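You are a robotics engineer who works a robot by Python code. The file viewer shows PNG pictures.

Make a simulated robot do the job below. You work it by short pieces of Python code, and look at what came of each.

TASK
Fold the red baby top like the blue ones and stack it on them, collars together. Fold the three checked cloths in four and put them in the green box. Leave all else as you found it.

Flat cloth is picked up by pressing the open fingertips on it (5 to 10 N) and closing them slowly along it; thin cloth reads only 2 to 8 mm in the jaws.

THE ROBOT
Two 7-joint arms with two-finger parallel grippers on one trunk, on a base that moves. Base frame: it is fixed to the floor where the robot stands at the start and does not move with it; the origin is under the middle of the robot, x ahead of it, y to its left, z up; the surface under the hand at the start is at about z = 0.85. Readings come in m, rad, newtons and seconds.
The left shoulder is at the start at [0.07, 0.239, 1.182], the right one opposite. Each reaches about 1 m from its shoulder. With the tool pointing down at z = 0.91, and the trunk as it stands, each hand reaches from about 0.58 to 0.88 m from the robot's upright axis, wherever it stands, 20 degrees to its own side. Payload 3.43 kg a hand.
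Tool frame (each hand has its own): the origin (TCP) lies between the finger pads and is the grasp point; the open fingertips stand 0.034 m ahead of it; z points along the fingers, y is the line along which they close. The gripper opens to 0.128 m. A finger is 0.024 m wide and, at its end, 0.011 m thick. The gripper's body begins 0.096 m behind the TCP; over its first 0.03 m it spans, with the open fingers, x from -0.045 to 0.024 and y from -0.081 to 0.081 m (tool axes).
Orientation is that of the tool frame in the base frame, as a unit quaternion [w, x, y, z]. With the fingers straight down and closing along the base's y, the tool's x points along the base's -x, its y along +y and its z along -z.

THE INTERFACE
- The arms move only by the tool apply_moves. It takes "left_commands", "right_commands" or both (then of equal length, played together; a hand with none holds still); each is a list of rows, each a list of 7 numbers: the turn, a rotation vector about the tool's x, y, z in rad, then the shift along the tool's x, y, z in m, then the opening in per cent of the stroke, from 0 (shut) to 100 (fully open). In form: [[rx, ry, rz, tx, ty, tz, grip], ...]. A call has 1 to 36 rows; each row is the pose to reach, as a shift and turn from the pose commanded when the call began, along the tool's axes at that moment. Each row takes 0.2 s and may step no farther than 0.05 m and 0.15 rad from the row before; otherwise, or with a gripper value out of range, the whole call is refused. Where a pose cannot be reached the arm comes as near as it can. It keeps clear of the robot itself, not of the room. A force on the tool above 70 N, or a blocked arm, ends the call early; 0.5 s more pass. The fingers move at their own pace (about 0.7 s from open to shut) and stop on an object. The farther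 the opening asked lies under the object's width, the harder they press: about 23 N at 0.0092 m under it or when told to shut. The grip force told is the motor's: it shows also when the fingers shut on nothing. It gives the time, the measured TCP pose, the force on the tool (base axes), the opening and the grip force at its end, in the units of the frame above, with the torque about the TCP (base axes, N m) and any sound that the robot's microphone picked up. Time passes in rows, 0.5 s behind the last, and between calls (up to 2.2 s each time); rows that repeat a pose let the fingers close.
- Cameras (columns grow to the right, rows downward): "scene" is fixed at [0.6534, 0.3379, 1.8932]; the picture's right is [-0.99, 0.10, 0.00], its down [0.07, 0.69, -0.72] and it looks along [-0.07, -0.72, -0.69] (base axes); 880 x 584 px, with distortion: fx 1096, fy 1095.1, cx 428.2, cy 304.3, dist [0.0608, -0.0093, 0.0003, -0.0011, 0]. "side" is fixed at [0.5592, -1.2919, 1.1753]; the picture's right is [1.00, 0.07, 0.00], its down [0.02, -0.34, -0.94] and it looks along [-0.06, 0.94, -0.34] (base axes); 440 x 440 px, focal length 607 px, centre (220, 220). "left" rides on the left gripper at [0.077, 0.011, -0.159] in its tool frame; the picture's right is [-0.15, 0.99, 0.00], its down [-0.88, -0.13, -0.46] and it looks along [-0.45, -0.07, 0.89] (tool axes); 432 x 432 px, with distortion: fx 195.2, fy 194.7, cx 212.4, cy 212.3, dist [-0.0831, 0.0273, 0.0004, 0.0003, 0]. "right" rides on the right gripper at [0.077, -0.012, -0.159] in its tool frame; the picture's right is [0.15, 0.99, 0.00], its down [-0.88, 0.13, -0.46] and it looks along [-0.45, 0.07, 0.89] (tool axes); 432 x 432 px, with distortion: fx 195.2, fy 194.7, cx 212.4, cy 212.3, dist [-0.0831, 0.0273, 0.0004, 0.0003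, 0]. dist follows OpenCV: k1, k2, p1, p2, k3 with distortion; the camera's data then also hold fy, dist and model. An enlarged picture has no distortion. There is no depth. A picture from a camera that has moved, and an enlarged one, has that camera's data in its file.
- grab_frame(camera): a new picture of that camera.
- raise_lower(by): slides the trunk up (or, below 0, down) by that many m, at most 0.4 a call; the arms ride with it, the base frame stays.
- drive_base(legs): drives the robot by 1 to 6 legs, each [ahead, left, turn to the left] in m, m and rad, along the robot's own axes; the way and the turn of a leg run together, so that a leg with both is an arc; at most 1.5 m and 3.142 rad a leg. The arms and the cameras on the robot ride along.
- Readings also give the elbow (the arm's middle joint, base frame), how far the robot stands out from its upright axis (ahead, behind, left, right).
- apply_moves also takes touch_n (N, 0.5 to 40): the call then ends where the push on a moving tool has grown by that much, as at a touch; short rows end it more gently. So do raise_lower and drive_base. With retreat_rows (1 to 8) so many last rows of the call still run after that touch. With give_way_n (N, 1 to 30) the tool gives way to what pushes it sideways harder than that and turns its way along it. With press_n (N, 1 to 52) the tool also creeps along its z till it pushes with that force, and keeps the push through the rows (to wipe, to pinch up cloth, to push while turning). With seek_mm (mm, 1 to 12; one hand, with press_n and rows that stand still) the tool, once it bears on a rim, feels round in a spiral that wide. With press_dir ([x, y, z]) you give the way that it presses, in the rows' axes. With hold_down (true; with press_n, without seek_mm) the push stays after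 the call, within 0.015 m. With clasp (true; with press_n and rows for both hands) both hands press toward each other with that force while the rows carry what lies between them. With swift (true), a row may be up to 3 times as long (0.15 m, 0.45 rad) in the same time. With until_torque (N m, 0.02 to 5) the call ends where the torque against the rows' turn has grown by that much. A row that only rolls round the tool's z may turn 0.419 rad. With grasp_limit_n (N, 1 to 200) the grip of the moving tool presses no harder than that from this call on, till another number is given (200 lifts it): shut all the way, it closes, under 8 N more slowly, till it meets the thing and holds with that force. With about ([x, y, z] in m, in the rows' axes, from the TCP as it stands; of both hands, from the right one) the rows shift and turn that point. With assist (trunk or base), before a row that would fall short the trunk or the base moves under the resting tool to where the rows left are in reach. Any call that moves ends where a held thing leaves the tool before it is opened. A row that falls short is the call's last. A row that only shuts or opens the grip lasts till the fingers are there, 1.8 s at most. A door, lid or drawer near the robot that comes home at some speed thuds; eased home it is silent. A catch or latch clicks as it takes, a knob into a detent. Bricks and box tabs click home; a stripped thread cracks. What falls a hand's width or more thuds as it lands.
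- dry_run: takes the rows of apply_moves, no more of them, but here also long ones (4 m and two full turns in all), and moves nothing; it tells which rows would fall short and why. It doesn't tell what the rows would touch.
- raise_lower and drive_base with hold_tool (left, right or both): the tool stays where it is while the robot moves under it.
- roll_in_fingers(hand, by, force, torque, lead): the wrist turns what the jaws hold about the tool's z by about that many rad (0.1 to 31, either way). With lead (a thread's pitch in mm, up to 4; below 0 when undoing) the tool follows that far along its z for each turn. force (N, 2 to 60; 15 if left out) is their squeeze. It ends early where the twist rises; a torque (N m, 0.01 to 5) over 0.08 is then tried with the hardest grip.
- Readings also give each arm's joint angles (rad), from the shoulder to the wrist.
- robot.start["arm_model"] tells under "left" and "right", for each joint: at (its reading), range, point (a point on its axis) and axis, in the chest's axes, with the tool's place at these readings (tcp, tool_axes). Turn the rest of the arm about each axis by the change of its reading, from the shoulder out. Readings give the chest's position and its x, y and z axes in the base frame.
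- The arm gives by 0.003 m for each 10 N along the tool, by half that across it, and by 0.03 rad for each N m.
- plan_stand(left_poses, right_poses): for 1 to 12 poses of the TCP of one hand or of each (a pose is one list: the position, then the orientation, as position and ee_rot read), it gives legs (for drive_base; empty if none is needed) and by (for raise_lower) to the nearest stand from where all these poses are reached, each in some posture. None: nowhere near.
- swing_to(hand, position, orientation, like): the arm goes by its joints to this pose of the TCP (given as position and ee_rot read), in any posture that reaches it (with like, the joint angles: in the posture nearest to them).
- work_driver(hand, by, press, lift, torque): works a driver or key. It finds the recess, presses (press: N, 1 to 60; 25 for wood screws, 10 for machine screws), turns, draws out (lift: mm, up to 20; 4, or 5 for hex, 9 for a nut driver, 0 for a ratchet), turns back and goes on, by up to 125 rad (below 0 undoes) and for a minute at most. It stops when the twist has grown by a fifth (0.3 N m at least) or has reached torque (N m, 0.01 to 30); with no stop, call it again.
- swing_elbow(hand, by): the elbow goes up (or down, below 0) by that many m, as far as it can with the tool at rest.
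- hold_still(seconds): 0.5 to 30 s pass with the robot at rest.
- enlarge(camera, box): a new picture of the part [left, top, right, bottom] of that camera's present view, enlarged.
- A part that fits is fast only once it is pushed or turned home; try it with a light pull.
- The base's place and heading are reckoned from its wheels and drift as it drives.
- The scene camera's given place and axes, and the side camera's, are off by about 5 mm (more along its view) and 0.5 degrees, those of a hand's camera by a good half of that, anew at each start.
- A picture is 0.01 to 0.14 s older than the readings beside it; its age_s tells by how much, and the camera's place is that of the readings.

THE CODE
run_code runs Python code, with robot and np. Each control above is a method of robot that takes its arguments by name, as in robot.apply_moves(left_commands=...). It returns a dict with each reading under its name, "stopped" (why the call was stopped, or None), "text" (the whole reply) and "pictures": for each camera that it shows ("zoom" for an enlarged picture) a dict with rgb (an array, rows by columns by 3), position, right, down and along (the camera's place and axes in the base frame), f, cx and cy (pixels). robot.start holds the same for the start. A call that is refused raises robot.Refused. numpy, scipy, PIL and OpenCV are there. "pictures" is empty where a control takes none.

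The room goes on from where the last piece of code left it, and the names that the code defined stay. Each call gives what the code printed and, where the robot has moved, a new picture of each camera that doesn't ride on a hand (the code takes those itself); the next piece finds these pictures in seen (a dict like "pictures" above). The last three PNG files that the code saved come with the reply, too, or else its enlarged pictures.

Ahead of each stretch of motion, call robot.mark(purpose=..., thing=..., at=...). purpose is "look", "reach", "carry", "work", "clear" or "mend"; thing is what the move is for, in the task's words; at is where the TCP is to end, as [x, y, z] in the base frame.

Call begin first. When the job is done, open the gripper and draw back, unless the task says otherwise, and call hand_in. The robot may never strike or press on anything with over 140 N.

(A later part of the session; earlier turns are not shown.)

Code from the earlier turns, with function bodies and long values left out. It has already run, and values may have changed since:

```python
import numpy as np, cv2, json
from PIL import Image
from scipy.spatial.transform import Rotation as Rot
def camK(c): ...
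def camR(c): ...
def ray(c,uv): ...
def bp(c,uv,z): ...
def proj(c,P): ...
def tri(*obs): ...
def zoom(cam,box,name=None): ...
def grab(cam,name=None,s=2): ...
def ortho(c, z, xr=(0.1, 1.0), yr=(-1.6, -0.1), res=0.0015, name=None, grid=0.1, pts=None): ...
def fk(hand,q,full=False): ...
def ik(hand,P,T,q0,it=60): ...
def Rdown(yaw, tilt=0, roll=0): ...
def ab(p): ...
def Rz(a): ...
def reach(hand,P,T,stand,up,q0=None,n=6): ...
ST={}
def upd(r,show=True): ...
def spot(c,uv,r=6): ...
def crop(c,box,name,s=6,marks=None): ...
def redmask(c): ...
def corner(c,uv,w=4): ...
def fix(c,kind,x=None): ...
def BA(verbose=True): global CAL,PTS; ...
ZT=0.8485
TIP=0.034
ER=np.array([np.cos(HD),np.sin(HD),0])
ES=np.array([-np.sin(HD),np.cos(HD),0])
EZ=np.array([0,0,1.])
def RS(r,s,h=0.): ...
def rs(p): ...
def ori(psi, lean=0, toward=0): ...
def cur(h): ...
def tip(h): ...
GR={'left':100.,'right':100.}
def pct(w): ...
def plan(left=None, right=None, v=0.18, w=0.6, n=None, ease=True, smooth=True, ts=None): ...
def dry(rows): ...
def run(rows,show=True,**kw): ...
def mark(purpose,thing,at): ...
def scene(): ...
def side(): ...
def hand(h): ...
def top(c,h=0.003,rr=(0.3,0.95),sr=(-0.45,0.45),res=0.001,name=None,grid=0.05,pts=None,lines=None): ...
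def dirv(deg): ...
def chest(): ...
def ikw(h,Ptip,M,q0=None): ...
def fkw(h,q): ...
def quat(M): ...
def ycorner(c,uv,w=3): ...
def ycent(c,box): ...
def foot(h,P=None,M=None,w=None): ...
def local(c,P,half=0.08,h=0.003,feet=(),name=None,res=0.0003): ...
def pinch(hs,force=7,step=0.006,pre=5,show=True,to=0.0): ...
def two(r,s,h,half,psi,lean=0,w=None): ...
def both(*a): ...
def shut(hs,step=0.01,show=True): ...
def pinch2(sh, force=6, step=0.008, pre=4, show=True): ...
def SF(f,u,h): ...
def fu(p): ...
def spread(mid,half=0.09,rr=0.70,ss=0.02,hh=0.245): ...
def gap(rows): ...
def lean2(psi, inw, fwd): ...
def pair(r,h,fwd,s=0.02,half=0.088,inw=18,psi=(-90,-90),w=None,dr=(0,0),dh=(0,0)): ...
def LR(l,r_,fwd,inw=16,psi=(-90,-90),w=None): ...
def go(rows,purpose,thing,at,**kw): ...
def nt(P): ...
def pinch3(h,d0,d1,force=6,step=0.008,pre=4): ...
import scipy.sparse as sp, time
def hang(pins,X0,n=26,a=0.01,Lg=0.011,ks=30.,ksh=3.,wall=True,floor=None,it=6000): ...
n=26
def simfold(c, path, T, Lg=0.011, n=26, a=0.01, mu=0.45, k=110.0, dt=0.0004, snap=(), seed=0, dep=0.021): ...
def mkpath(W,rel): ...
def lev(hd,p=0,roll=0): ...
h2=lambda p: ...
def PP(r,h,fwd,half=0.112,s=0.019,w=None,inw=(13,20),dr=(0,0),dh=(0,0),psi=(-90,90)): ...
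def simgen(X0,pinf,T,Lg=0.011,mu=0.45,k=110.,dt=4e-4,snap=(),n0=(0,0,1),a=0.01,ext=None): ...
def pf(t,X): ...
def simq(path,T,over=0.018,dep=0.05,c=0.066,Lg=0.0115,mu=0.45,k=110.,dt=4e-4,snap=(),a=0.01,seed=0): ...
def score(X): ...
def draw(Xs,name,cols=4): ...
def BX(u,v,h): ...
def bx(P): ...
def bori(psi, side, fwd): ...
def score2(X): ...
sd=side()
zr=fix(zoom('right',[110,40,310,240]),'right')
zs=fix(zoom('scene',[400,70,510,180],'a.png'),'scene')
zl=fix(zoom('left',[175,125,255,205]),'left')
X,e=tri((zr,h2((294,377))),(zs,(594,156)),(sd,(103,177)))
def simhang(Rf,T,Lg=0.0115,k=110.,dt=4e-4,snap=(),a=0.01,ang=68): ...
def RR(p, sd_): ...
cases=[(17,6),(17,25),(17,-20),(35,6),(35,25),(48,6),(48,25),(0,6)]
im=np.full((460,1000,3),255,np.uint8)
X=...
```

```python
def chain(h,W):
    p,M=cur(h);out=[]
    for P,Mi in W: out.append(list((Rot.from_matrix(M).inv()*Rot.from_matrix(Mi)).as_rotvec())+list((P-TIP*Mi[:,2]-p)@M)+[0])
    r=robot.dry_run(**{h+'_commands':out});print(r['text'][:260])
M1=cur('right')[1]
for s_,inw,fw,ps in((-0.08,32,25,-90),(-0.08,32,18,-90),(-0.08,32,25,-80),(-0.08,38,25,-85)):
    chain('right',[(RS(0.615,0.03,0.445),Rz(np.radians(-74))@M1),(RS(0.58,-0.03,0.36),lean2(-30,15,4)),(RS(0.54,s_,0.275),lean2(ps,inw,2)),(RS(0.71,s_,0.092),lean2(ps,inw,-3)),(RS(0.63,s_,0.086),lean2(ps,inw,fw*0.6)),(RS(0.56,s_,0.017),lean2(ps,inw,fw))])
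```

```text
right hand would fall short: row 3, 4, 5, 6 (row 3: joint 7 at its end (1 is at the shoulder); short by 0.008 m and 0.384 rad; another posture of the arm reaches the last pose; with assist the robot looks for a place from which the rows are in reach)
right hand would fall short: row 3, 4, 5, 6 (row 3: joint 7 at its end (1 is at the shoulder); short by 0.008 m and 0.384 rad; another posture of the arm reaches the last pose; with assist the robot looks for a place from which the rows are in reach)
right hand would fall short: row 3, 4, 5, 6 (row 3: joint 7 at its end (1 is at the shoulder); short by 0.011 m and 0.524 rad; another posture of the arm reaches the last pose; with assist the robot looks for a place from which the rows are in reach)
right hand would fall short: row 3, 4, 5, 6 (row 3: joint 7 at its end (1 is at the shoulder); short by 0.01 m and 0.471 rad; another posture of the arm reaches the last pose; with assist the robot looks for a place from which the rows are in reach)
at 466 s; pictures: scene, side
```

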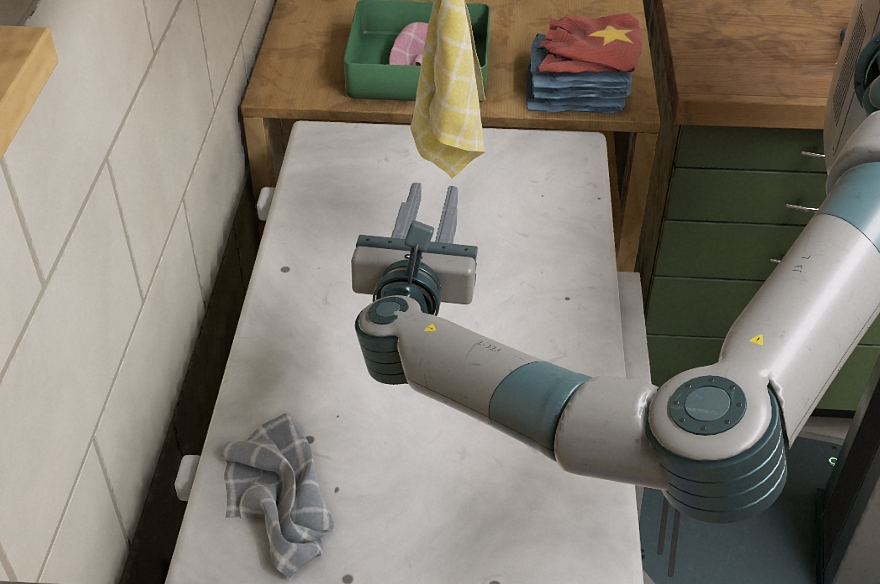

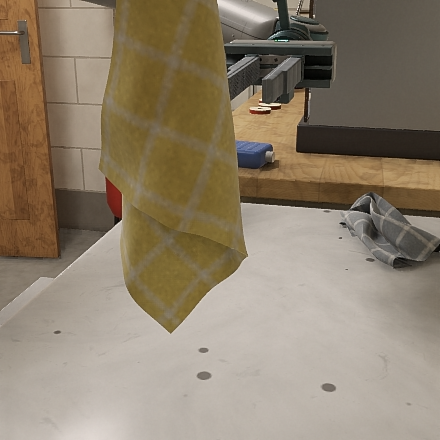

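```python
def chain(h,W):
    p,M=cur(h);out=[];prev=np.zeros(3)
    for P,Mi in W:
        v=(Rot.from_matrix(M).inv()*Rot.from_matrix(Mi)).as_rotvec();a=np.linalg.norm(v);v2=v*(1-2*np.pi/max(a,1e-9))
        if np.linalg.norm(v2-prev)<np.linalg.norm(v-prev): v=v2
        prev=v;out.append(list(v)+list((P-TIP*Mi[:,2]-p)@M)+[0])
    r=robot.dry_run(**{h+'_commands':out});print(r['text'][:200])
for s_,inw,fw,ps in((-0.08,32,25,-90),(-0.08,32,18,-90),(-0.08,32,25,-80),(-0.08,38,25,-85)):
    chain('right',[(RS(0.615,0.03,0.445),Rz(np.radians(-74))@M1),(RS(0.58,-0.03,0.36),lean2(-30,15,4)),(RS(0.56,-0.06,0.31),lean2(-60,25,4)),(RS(0.54,s_,0.275),lean2(ps,inw,2)),(RS(0.71,s_,0.092),lean2(ps,inw,-3)),(RS(0.63,s_,0.086),lean2(ps,inw,fw*0.6)),(RS(0.56,s_,0.017),lean2(ps,inw,fw))])
```

```text
every row is in reach
every row is in reach
every row is in reach
right hand would fall short: row 7 (row 7: joint 3 at its end (1 is at the shoulder); short by 0.092 m and 0.244 rad; another posture of the arm reaches the last pose; with assist the robot looks for
at 466 s; pictures: scene, side
```

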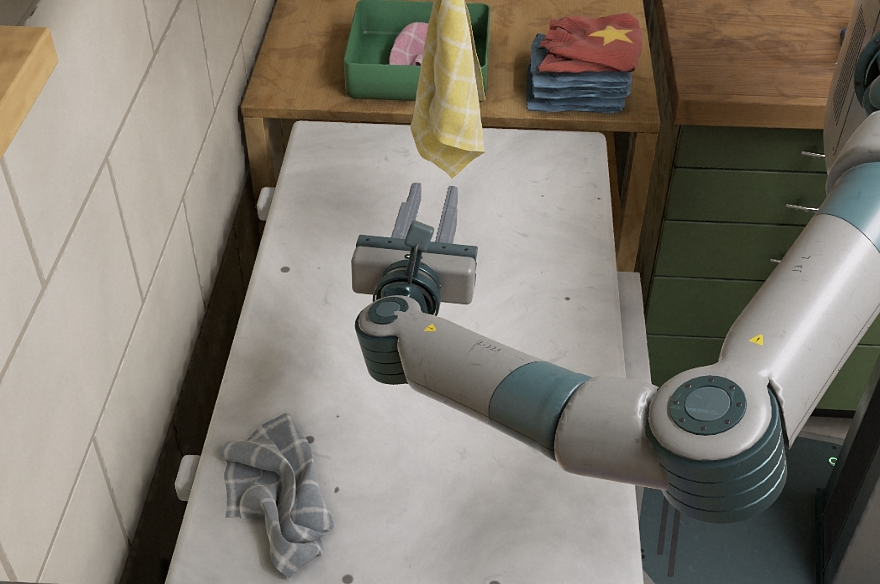

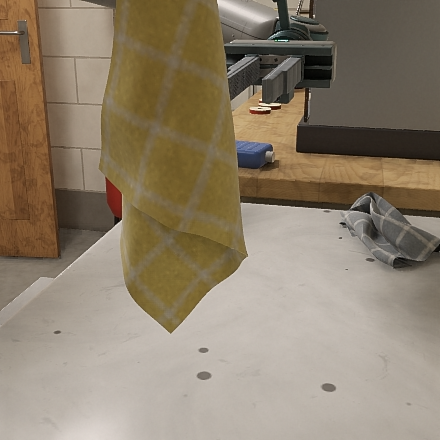

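```python
Rw=[(RS(0.615,0.03,0.445),Rz(np.radians(-72))@M1,0)]
Lw=[(RS(0.571,0.135,0.232),lev(-85,0),0.032)]
rows=plan(left=Lw,right=Rw,ts=[2.0]);r=go(rows,'reach','yellow checked cloth',RS(0.578,0.04,0.232))
L=hand('left');Rr_=hand('right');sc=scene();sd=side();P=RS(0.577,0.064,0.223)
u=proj(L,P);zl=fix(zoom('left',[u[0]-50,u[1]-60,u[0]+50,u[1]+40],'b.png'),'left')
u=proj(sc,P);zs=fix(zoom('scene',[u[0]-80,max(0,u[1]-60),u[0]+80,u[1]+50],'a.png'),'scene')
u=proj(Rr_,P);print(u);zr=fix(zoom('right',[u[0]-60,max(0,u[1]-60),u[0]+60,u[1]+60],'c.png'),'right')
```

```text
rows 12 | every row is in reach
t 468.3 stop:stopped in row 9 (right hand): the arm was blocked (hand on something outside); the commanded pose is now the measured one
  left [ 0.5411 -0.7016  1.0883] F [-3.4  0.2  5.6] w 0.0316 gf 0.1 q [ 1.07  1.13 -1.38  1.74 -0.13  0.87 -1.82]
  right [ 0.5229 -0.8875  1.3235] F [-0.5 -0.5 -0.4] w 0.0020 gf 23.1 q [ 2.34 -0.16 -2.19  1.06 -0.75  1.71 -0.36]
  tip left [0.5699 0.1837 0.2383]
  tip right [0.6115 0.0252 0.4428]
[181.6883 102.7694]
at 470 s; pictures: scene, side, b.png, a.png, c.png
```

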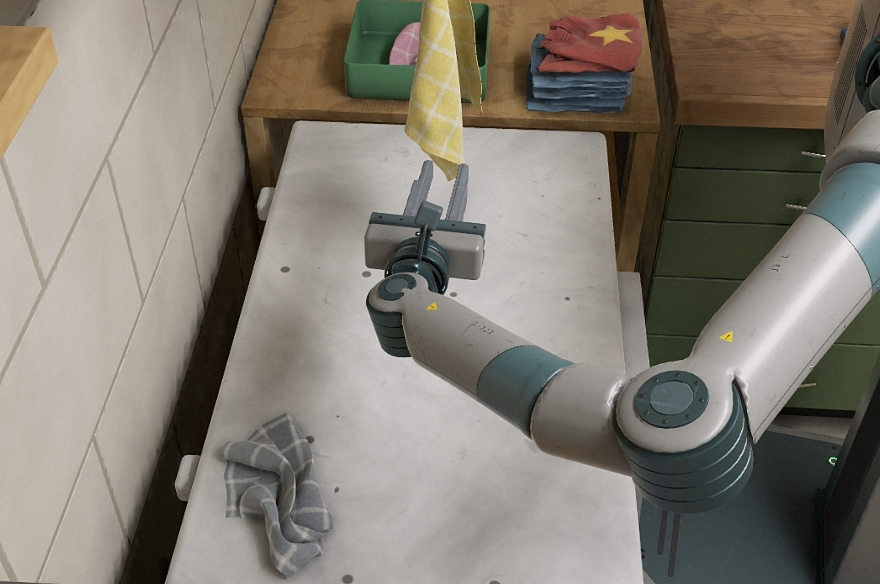

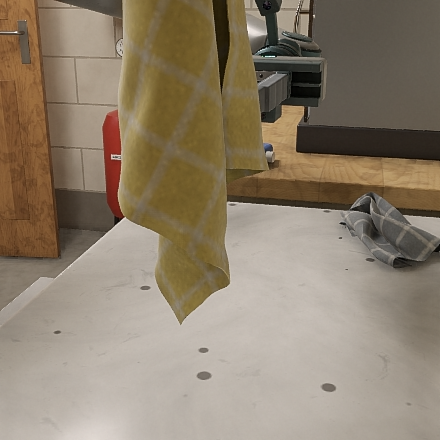

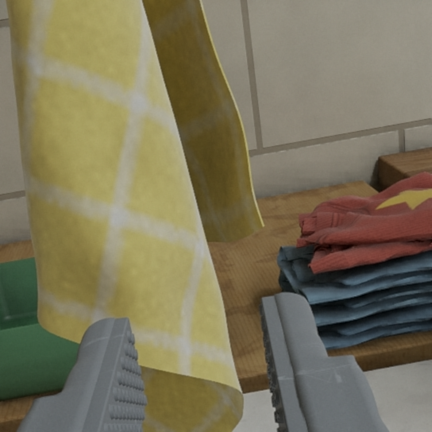

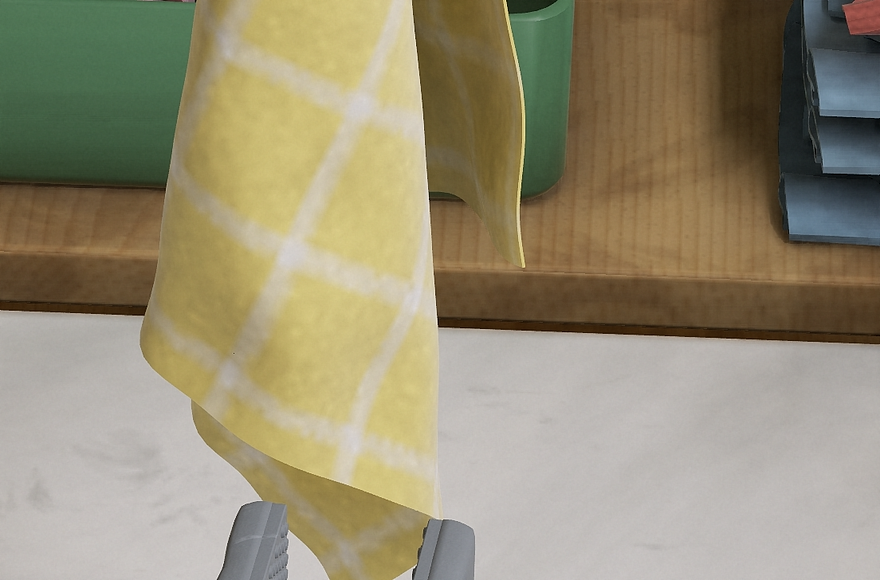

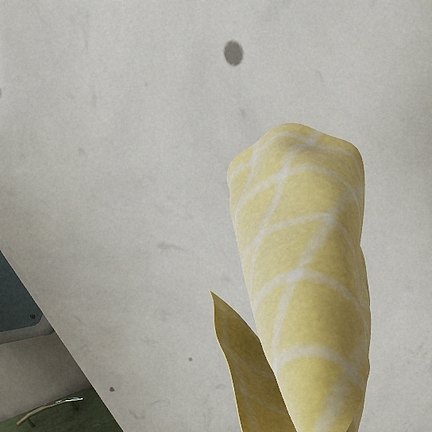

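```python
print(r['text'][:1800])
p,M=cur('right');print('psi',np.degrees(np.arctan2(M[:,0]@ES,M[:,0]@ER)),'z',M[:,2]@np.array([ER,ES,EZ]).T,'cam',rs(Rr_['position']),'wrist',rs(p-0.30*M[:,2]),'elbow',rs(np.array(ST['right_elbow'])))
Image.fromarray(np.hstack([L['rgb'],Rr_['rgb']])).resize((1728,864),Image.LANCZOS).save('b.png')
zt=fix(zoom('left',[0,0,260,130],'a.png'),'left')
```

```text
clock: 468.3
left_position: [0.5411, -0.7016, 1.0883]
left_ee_rot: [-0.545, -0.444, 0.57, -0.425]
left_ft_force: [-3.4, 0.2, 5.6]
left_torque: [0.98, -0.3, 0.52]
left_gripper_width: 0.0316
left_gripper_force: 0.1
left_joint angles: [1.07, 1.131, -1.375, 1.738, -0.127, 0.873, -1.824]
left_elbow: [0.379, -0.226, 1.183]
right_position: [0.5229, -0.8875, 1.3235]
right_ee_rot: [0.116, 0.885, 0.436, -0.114]
right_ft_force: [-0.5, -0.5, -0.4]
right_torque: [0.02, -0.03, 0.06]
right_gripper_width: 0.002
right_gripper_force: 23.1
right_joint angles: [2.344, -0.164, -2.194, 1.059, -0.754, 1.712, -0.358]
right_elbow: [0.247, -0.982, 1.558]
left joints allow a turn about the tool's z of: [1.92, -5.411]
right joints allow a turn about the tool's z of: [1.396, -2.793]
the right wrist leant on something, up to 21 N
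trunk travel left (down, up): [-0.759, 0.181]
robot x, y, heading: [-0.0703, -0.7202, -0.339]
stands out: [0.68, 0.3, 0.69, 0.31]
chest position: [-0.0629, -0.7192, 1.2787]
chest axes: [[0.9439, -0.3302, -0.0029], [0.3302, 0.9439, -0.0019], [0.0034, 0.0008, 1.0]]
stops so far: 1
stopped in row 9 (right hand): the arm was blocked (hand on something outside); the commanded pose is now the measured one
psi 70.82959946497638 z [ 0.0061 -0.3209 -0.9471] cam [0.6251 0.1617 0.6009] wrist [0.6095 0.1324 0.7591] elbow [ 0.3823 -0.1445  0.7095]
at 471 s; pictures: b.png, a.png
```

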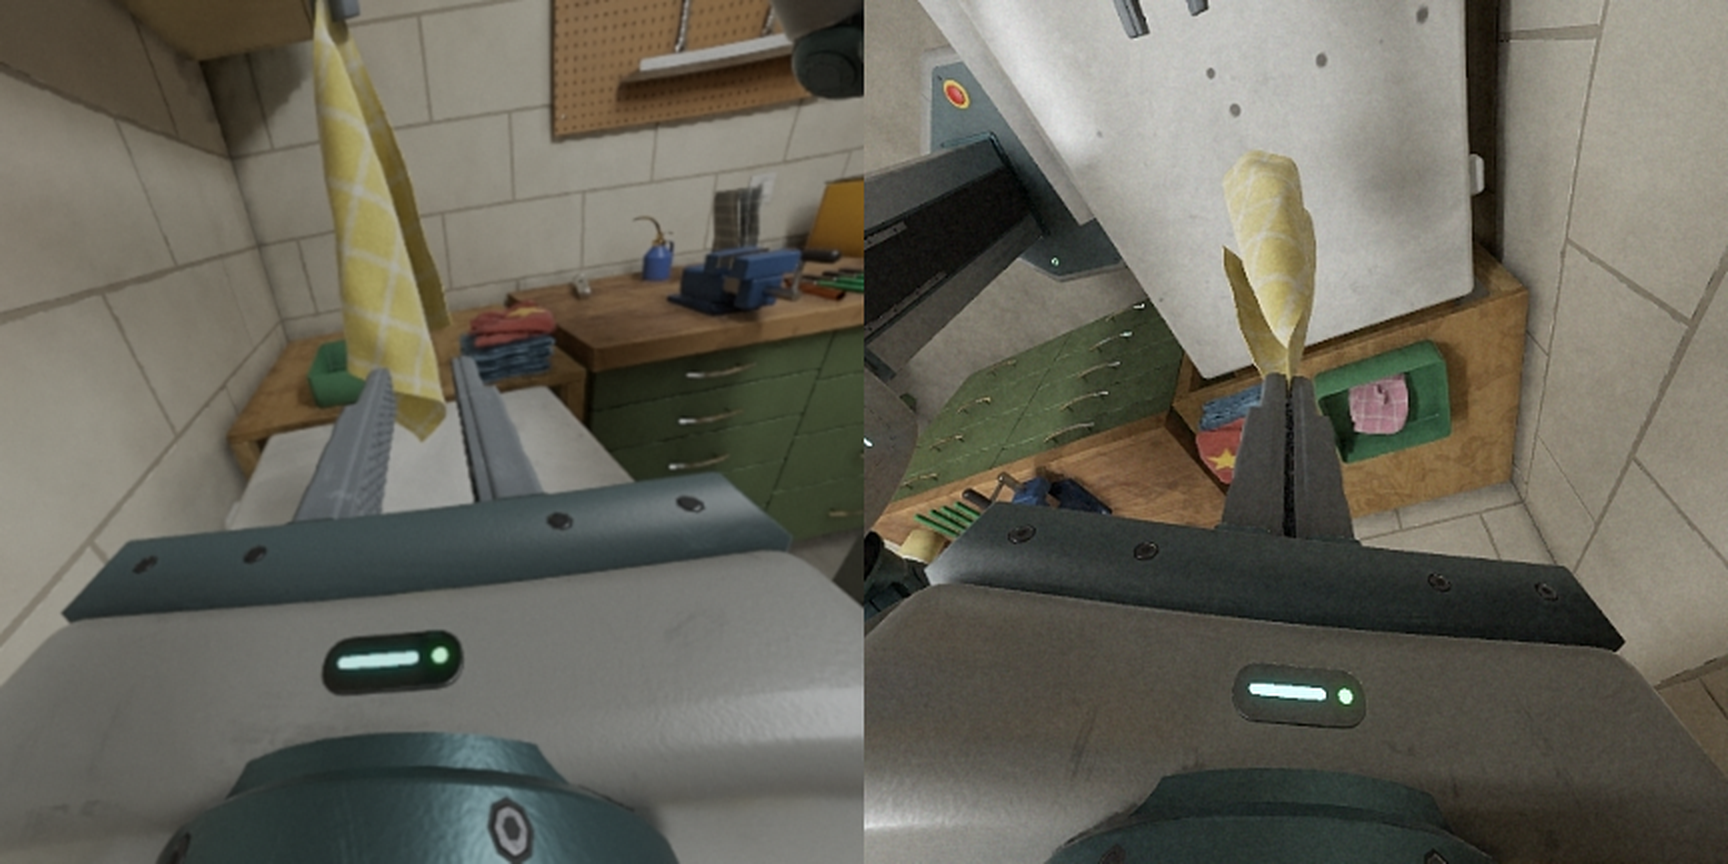

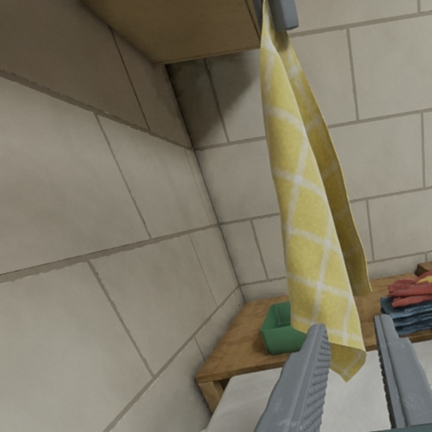

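```python
uh=dirv(10.5);ud=lambda P:float((np.array(P)-RS(0,0,0))@uh)
Pw=bp(zt,(240,285),ZT);print('wall at table level',rs(Pw),ud(Pw))
for wd in(0.97,1.0):
    for uv in[(166,63),(100,15)]:
        rr=ray(zt,uv)[0];p=np.array(zt['position']);P=p+rr*(wd-ud(p))/(rr@uh);print(wd,uv,rs(P))
    for uv in[(261,47),(247,5)]:
        P2=bp(zt,uv,P[2]);print('  front',rs(P2),round(ud(P2),3))
print('wrist u',ud(cur('right')[0]-0.30*cur('right')[1][:,2]))
sc=scene()
for uv in[(52,27),(58,60),(0,160)]:
    print(uv,[ (rs(bp(sc,uv,ZT+h)).tolist(),round(ud(bp(sc,uv,ZT+h)),3)) for h in(0.6,0.7)])
```

```text
wall at table level [ 1.3197 -1.1628  0.    ] 1.0856867861277888
0.97 (166, 63) [ 1.1343 -0.7973  0.7314]
0.97 (100, 15) [ 1.0746 -0.4753  0.7083]
  front [ 0.839  -0.7777  0.7083] 0.683
  front [ 0.7972 -0.5753  0.7083] 0.679
1.0 (166, 63) [ 1.1823 -0.8916  0.7645]
1.0 (100, 15) [ 1.1178 -0.5436  0.7395]
  front [ 0.8631 -0.8705  0.7395] 0.69
  front [ 0.8179 -0.6517  0.7395] 0.685
wrist u 0.6233927374081913
(52, 27) [([0.7992683640096612, 0.5553936221133353, 0.6000000000000001], 0.887), ([0.6894547092696973, 0.7081501910712215, 0.7], 0.807)]
(58, 60) [([0.7710357547489023, 0.5982525533500993, 0.6000000000000001], 0.867), ([0.6675668741847414, 0.741377343764176, 0.7], 0.791)]
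(0, 160) [([0.7460904998372776, 0.7232487793129581, 0.6000000000000001], 0.865), ([0.6482276193317823, 0.8382829026818076, 0.7], 0.79)]
at 471 s; pictures: none, as the robot has not moved
```

```python
X,e=tri((zl,(262,227)),(zs,(523,267)),(zr,(210,291)));print('A',rs(X),e)
X2,e=tri((zl,(230,243)),(zs,(468,203)));print('bottom edge',rs(X2),e)
sh=-0.04*ER-0.012*EZ;Xa=X+sh;dv=dirv(-58)
rows=plan(right=[(tip('right')+sh,None,0)],left=[(Xa-0.065*dv+0.01*EZ,lev(-58,0),0.03)],ts=[1.6]);r=go(rows,'reach','yellow checked cloth',Xa+0.024*dv+0.01*EZ)
print([l for l in r['text'].split('\n') if 'leant' in l], 'elbow',rs(np.array(ST['left_elbow'])))
L=hand('left');Rr_=hand('right');sc=scene();P=Xa
u=proj(L,P);zl=fix(zoom('left',[u[0]-50,u[1]-60,u[0]+50,u[1]+40],'b.png'),'left')
u=proj(sc,P);zs=fix(zoom('scene',[u[0]-80,max(0,u[1]-60),u[0]+80,u[1]+50],'a.png'),'scene')
u=proj(Rr_,P);print(u);zr=fix(zoom('right',[u[0]-60,max(0,u[1]-60),u[0]+60,u[1]+60],'c.png'),'right')
```

```text
A [0.5615 0.0362 0.2255] [0.0029, 0.0032, 0.0013]
bottom edge [0.5812 0.0012 0.2135] [0.0049, 0.0049]
rows 10 | every row is in reach
t 473.4 stop:None
  left [ 0.4173 -0.761   1.0717] F [-2.4  0.5  4.1] w 0.0316 gf 0.0 q [ 0.32  1.08 -0.82  2.4   0.08 -0.1  -2.29]
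  right [ 0.4857 -0.8744  1.3106] F [0.2 0.  0. ] w 0.0020 gf 23.0 q [ 2.4  -0.12 -2.16  1.26 -0.74  1.64 -0.25]
  tip left [0.4879 0.0917 0.223 ]
  tip right [0.5721 0.0253 0.4299]
['the right wrist leant on something, up to 6 N'] elbow [0.1595 0.604  0.2255]
[177.1028 120.5714]
at 475 s; pictures: scene, side, b.png, a.png, c.png
```

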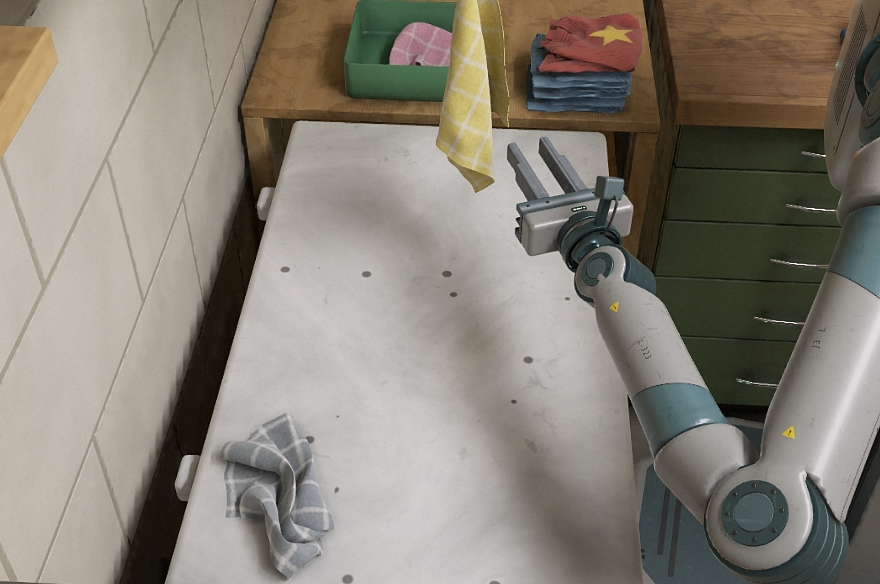

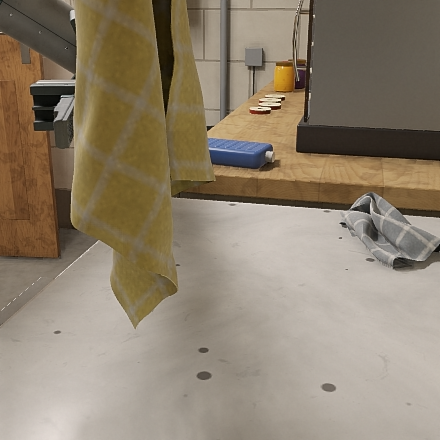

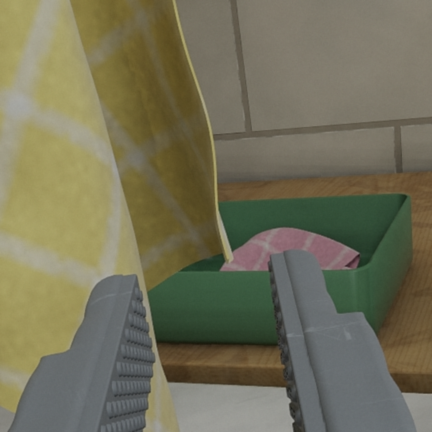

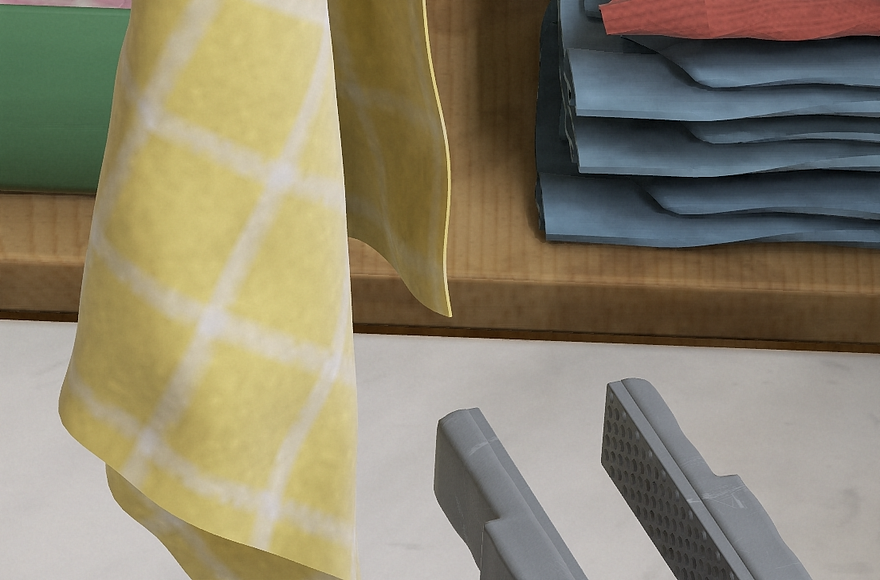

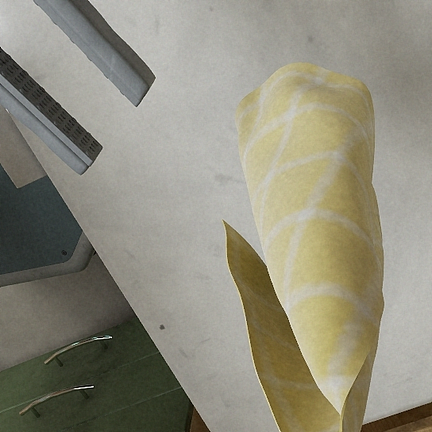

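```python
X,e=tri((zl,(231,262)),(zs,(451,317)),(zr,(223,220)));print('A',rs(X),e)
X2,e=tri((zl,(175,275)),(zs,(365,244)));print('bottom edge',rs(X2),e)
dv=dirv(-56);Pg=X+0.024*dv+0.008*EZ
rows=plan(left=[(Pg,lev(-56,0),0.03)],ts=[1.2]);r=go(rows,'reach','yellow checked cloth',Pg)
print([l for l in r['text'].split('\n') if 'leant' in l])
L=hand('left');u=proj(L,tip('left'));zl=fix(zoom('left',[u[0]-45,u[1]-55,u[0]+45,u[1]+35],'b.png'),'left')
u=proj(Rr_,Pg);zr=fix(zoom('right',[u[0]-35,max(0,u[1]-35),u[0]+35,u[1]+35],'c.png'),'right')
```

```text
A [0.5199 0.0359 0.2137] [0.0038, 0.0009, 0.0045]
bottom edge [0.5501 0.0132 0.2078] [0.0081, 0.0081]
rows 8 | every row is in reach
t 478.7 stop:None
  left [ 0.4331 -0.8488  1.0706] F [-2.7  0.9  3.5] w 0.0316 gf 0.1 q [ 0.5   0.84 -0.96  2.32  0.12 -0.3  -2.38]
  right [ 0.4856 -0.8744  1.3106] F [-0.1  0.1 -0.2] w 0.0020 gf 22.8 q [ 2.4  -0.12 -2.16  1.26 -0.74  1.64 -0.24]
  tip left [0.5325 0.0146 0.2222]
[]
at 479 s; pictures: scene, side, b.png, c.png
```

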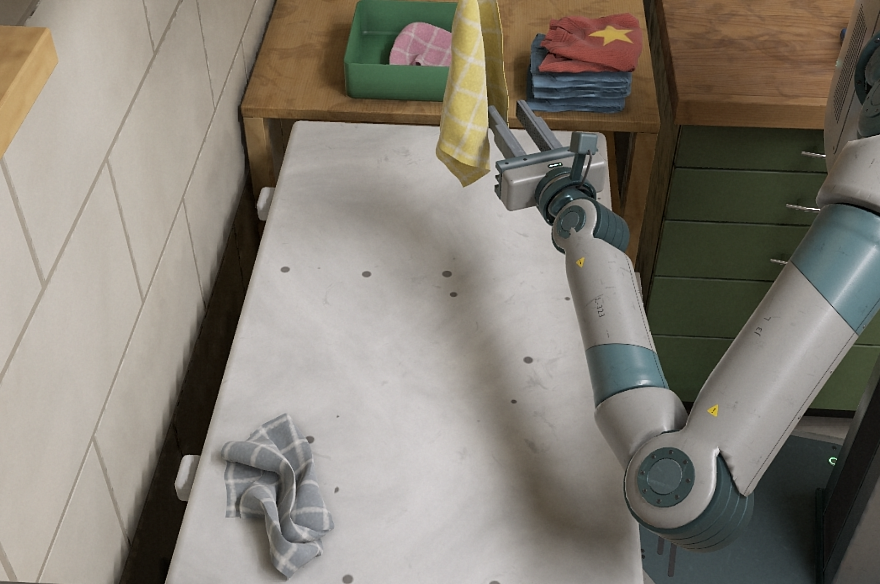

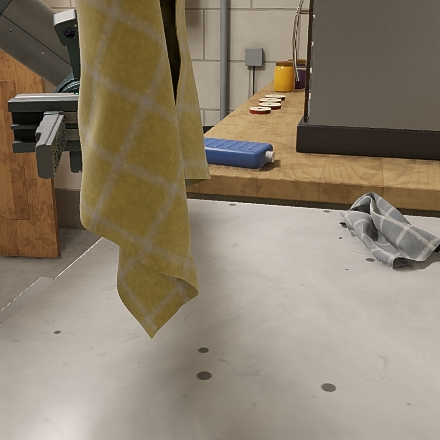

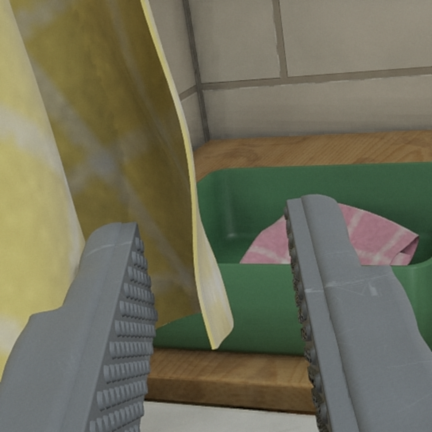

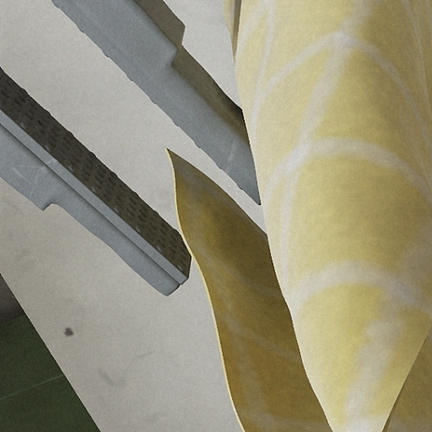

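```python
import inspect
S=scene();Sd=side();L=hand('left');Rr_=hand('right')
Image.fromarray(S['rgb']).save('a.png')
im=np.hstack([cv2.resize(L['rgb'],(648,648)),cv2.resize(Rr_['rgb'],(648,648)),cv2.resize(Sd['rgb'],(648,648))])
Image.fromarray(im).save('b.png')
print(rs(tip('left')),rs(tip('right')),GR)
print(proj(S,tip('left')),proj(S,tip('right')),proj(Sd,tip('left')),proj(Sd,tip('right')))
for h in ('left','right'):
    p,M=cur(h);print(h,[np.round([M[:,i]@ER,M[:,i]@ES,M[2,i]],3) for i in range(3)])
```

```text
[0.5325 0.0146 0.2222] [0.572  0.0252 0.4299] {'left': 23.4375, 'right': 0.0}
[504.0429 110.1678] [478.3787 -37.0777] [ 72.6241 157.4499] [ 109.6599 -201.1113]
left [array([-0.002,  0.002,  1.   ]), array([-0.833, -0.553, -0.001]), array([ 0.553, -0.833,  0.003])]
right [array([ 0.31 ,  0.901, -0.303]), array([ 0.951, -0.292,  0.106]), array([ 0.007, -0.321, -0.947])]
at 481 s; pictures: a.png, b.png
```

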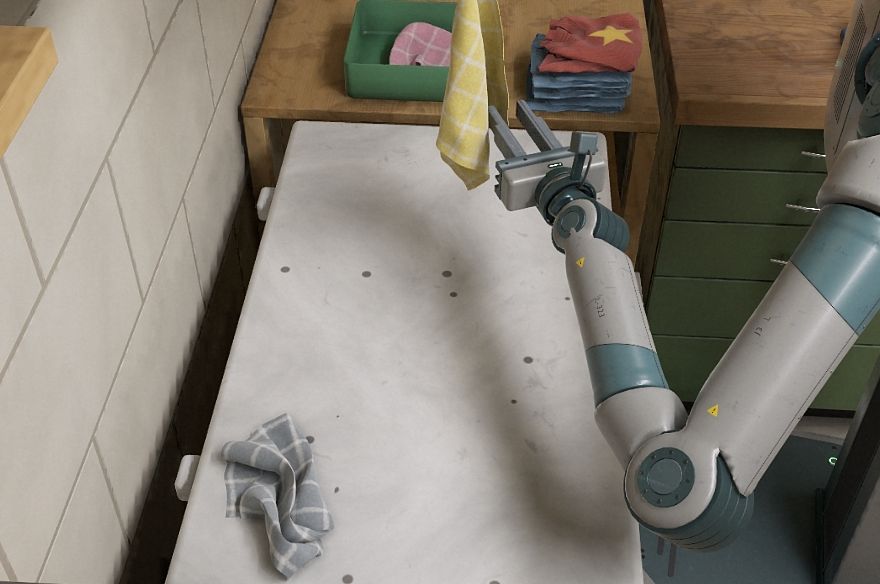

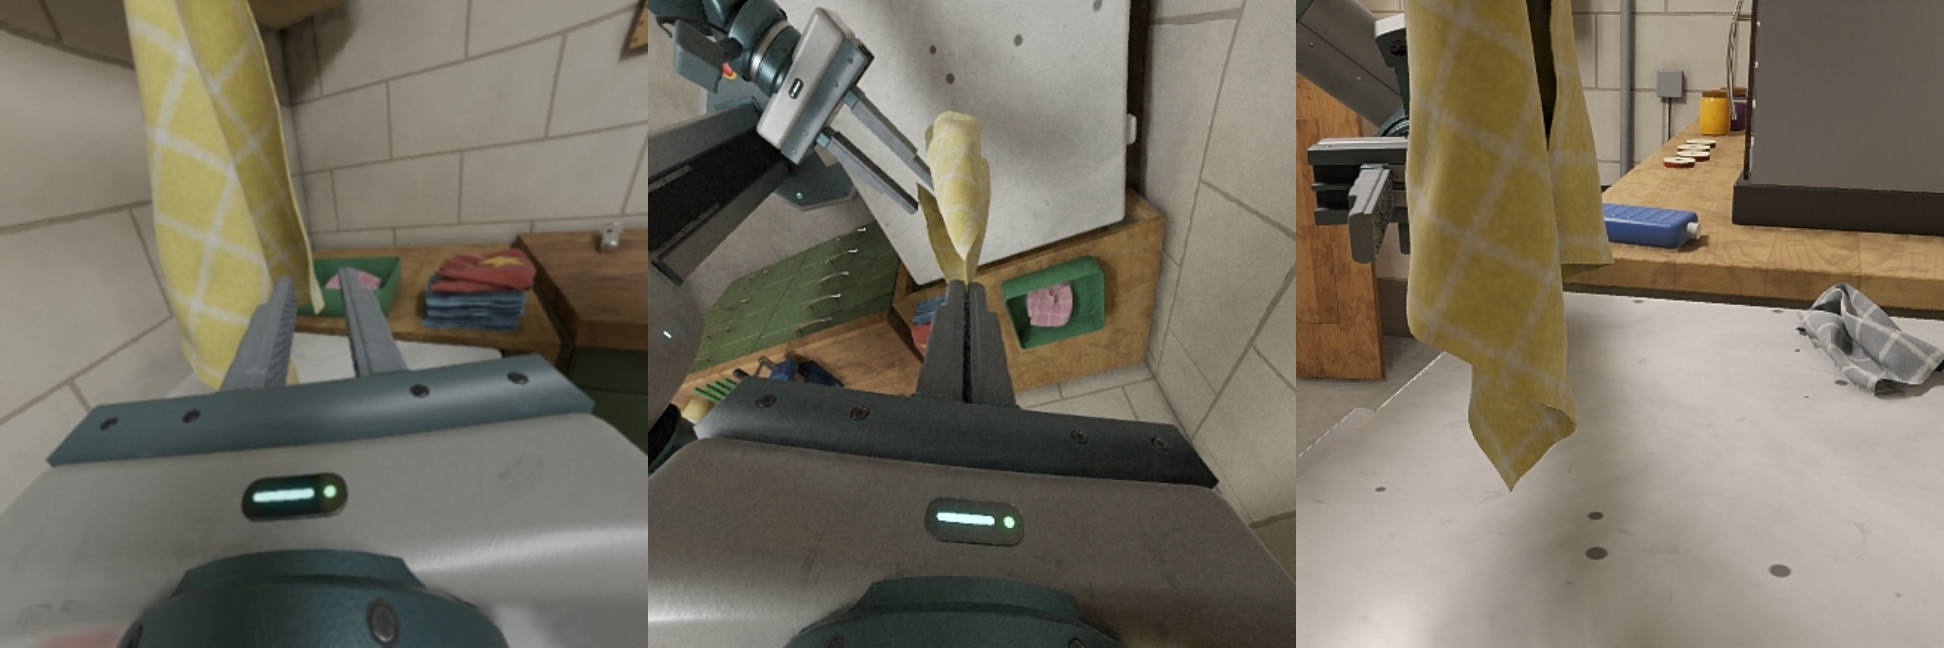

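```python
t=tip('left');M=cur('left')[1];lat=M[:,1]
rows=plan(left=[(t-0.0005*lat,None,0.024),(t+0.001*M[:,2],None,0),(t+0.001*M[:,2],None,0)],ts=[.3,.4,.3],ease=False)
mark('reach','yellow checked cloth',t);r=run(rows)
L=hand('left');Rr_=hand('right');S=scene()
zoom('left',[150,120,290,260],'z1.png');zoom('scene',[420,20,600,200],'z2.png');zoom('right',[140,50,280,190],'z3.png')
Image.fromarray(np.hstack([cv2.resize(np.array(Image.open(f'z{i}.png'))[:,:,:3],(600,600)) for i in (1,2,3)])).save('b.png')
```

```text
t 482.6 stop:None
  left [ 0.4338 -0.8489  1.0699] F [-3.2  1.   3.8] w 0.0020 gf 23.0 q [ 0.5   0.84 -0.96  2.32  0.11 -0.29 -2.38]
  right [ 0.4856 -0.8744  1.3107] F [-0.3  0.1 -0.3] w 0.0020 gf 22.8 q [ 2.4  -0.12 -2.16  1.26 -0.74  1.64 -0.24]
  tip left [0.5333 0.0147 0.2216]
at 483 s; pictures: scene, side, z2.png, z3.png, b.png
```

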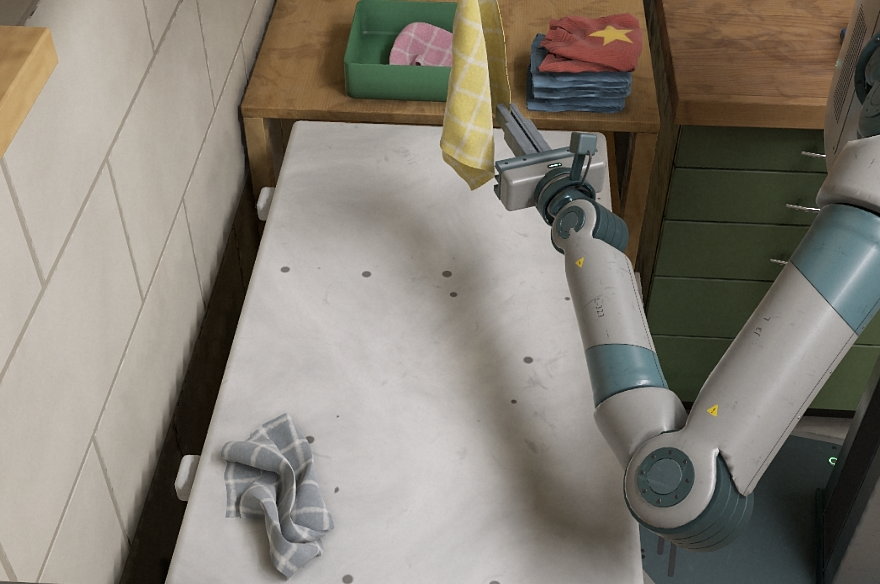

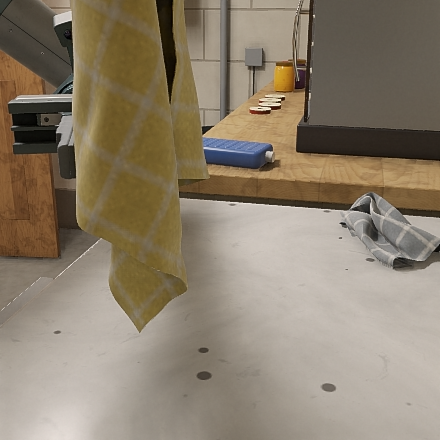

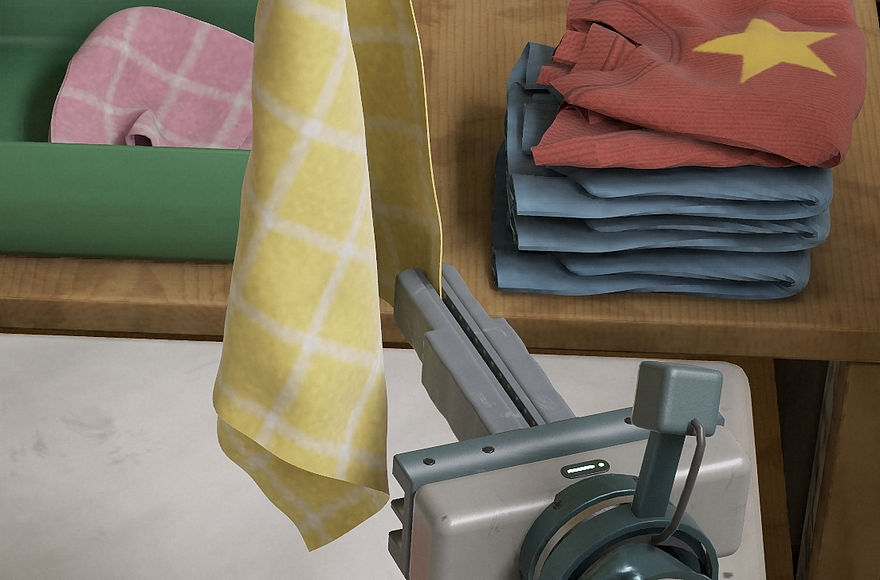

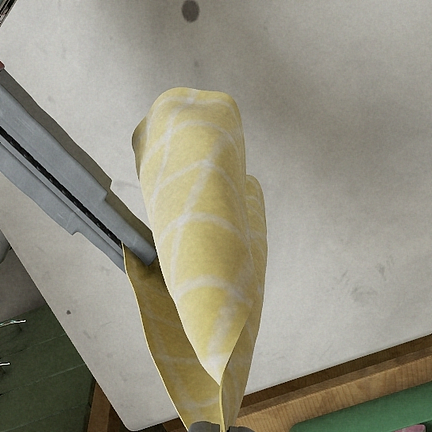

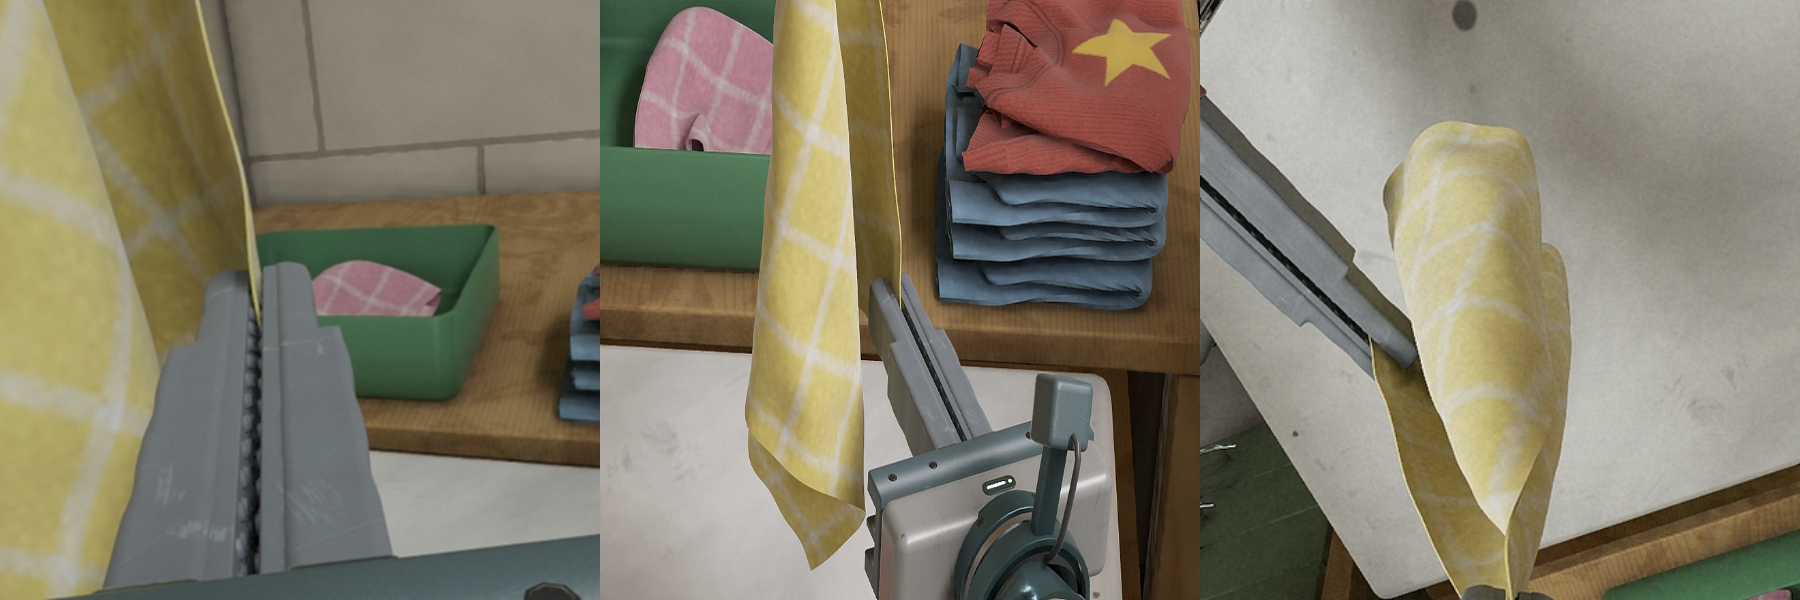

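```python
fin=PP(0.52,0.275,2,half=0.107,s=0.035,inw=(13,30),psi=(-90,-90))
rows=plan(left=[(RS(0.523,0.055,0.243),lev(-77,6)),(RS(0.52,0.098,0.262),lev(-87,30)),(RS(0.52,0.130,0.273),lev(-90,58)),fin[0]],
          right=[(RS(0.556,0.005,0.418),lean2(38,-6,2)),(RS(0.54,-0.03,0.378),lean2(-8,9,3)),(RS(0.527,-0.06,0.322),lean2(-54,22,3)),fin[1]],ts=[1.0,1.25,1.25,1.1])
print(gap(rows).round(3));d=dry(rows)
p,M=cur('right');a=np.array(rows['right_commands']);Mi=M@Rot.from_rotvec(a[:,:3]).as_matrix();C=p+a[:,3:6]@M.T
W=rs(C-0.296*Mi[:,:,2]);print(np.c_[W,W[:,0]*np.cos(np.radians(10.5))+W[:,1]*np.sin(np.radians(10.5))].round(3)[::3])
```

```text
[0.21  0.205 0.199 0.193 0.189 0.185 0.181 0.178 0.175 0.173 0.173 0.174
 0.175 0.178 0.181 0.185 0.19  0.194 0.198 0.201 0.205 0.208 0.211 0.213
 0.214]
rows 25 | every row is in reach
[[ 0.569  0.124  0.744  0.582]
 [ 0.559  0.074  0.748  0.563]
 [ 0.545  0.019  0.743  0.54 ]
 [ 0.538 -0.04   0.724  0.522]
 [ 0.524 -0.094  0.696  0.498]
 [ 0.522 -0.144  0.662  0.487]
 [ 0.511 -0.188  0.623  0.468]
 [ 0.512 -0.217  0.588  0.464]
 [ 0.509 -0.237  0.561  0.457]]
at 483 s; pictures: scene, side
```

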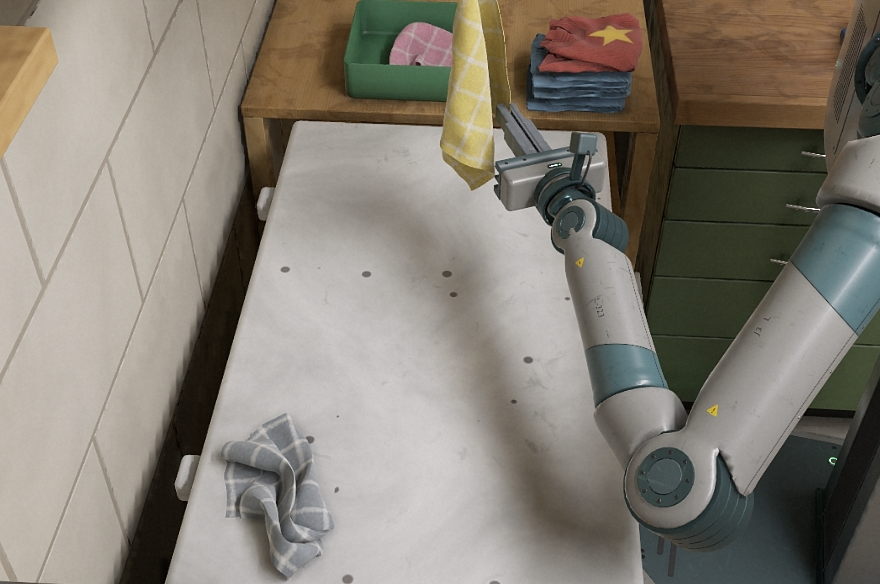

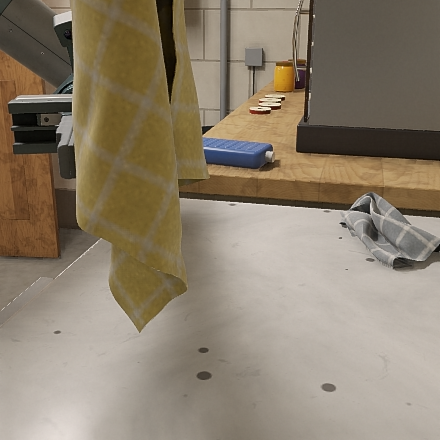

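```python
mark('work','yellow checked cloth',fin[1][0]);r=run(rows);print(r['text'][-400:] if 'leant' in r['text'] else 'no lean')
L=hand('left');Rr_=hand('right');S=scene()
zoom('scene',[380,0,680,300],'z2.png')
Image.fromarray(np.hstack([cv2.resize(L['rgb'],(648,648)),cv2.resize(Rr_['rgb'],(648,648))])).save('b.png')
```

```text
t 489.0 stop:None
  left [ 0.4725 -0.752   1.1574] F [-1.6 -2.2 -1. ] w 0.0020 gf 23.1 q [ 2.47  0.51 -2.49  2.08 -0.84  0.77 -0.65]
  right [ 0.3944 -0.9759  1.1528] F [ 0.1  1.7 -0.3] w 0.0020 gf 23.8 q [ 2.31  0.62 -2.34  2.1  -0.83  0.6   2.49]
  tip left [0.52   0.1397 0.2758]
  tip right [ 0.5206 -0.0727  0.275 ]
no lean
at 490 s; pictures: scene, side, z2.png, b.png
```

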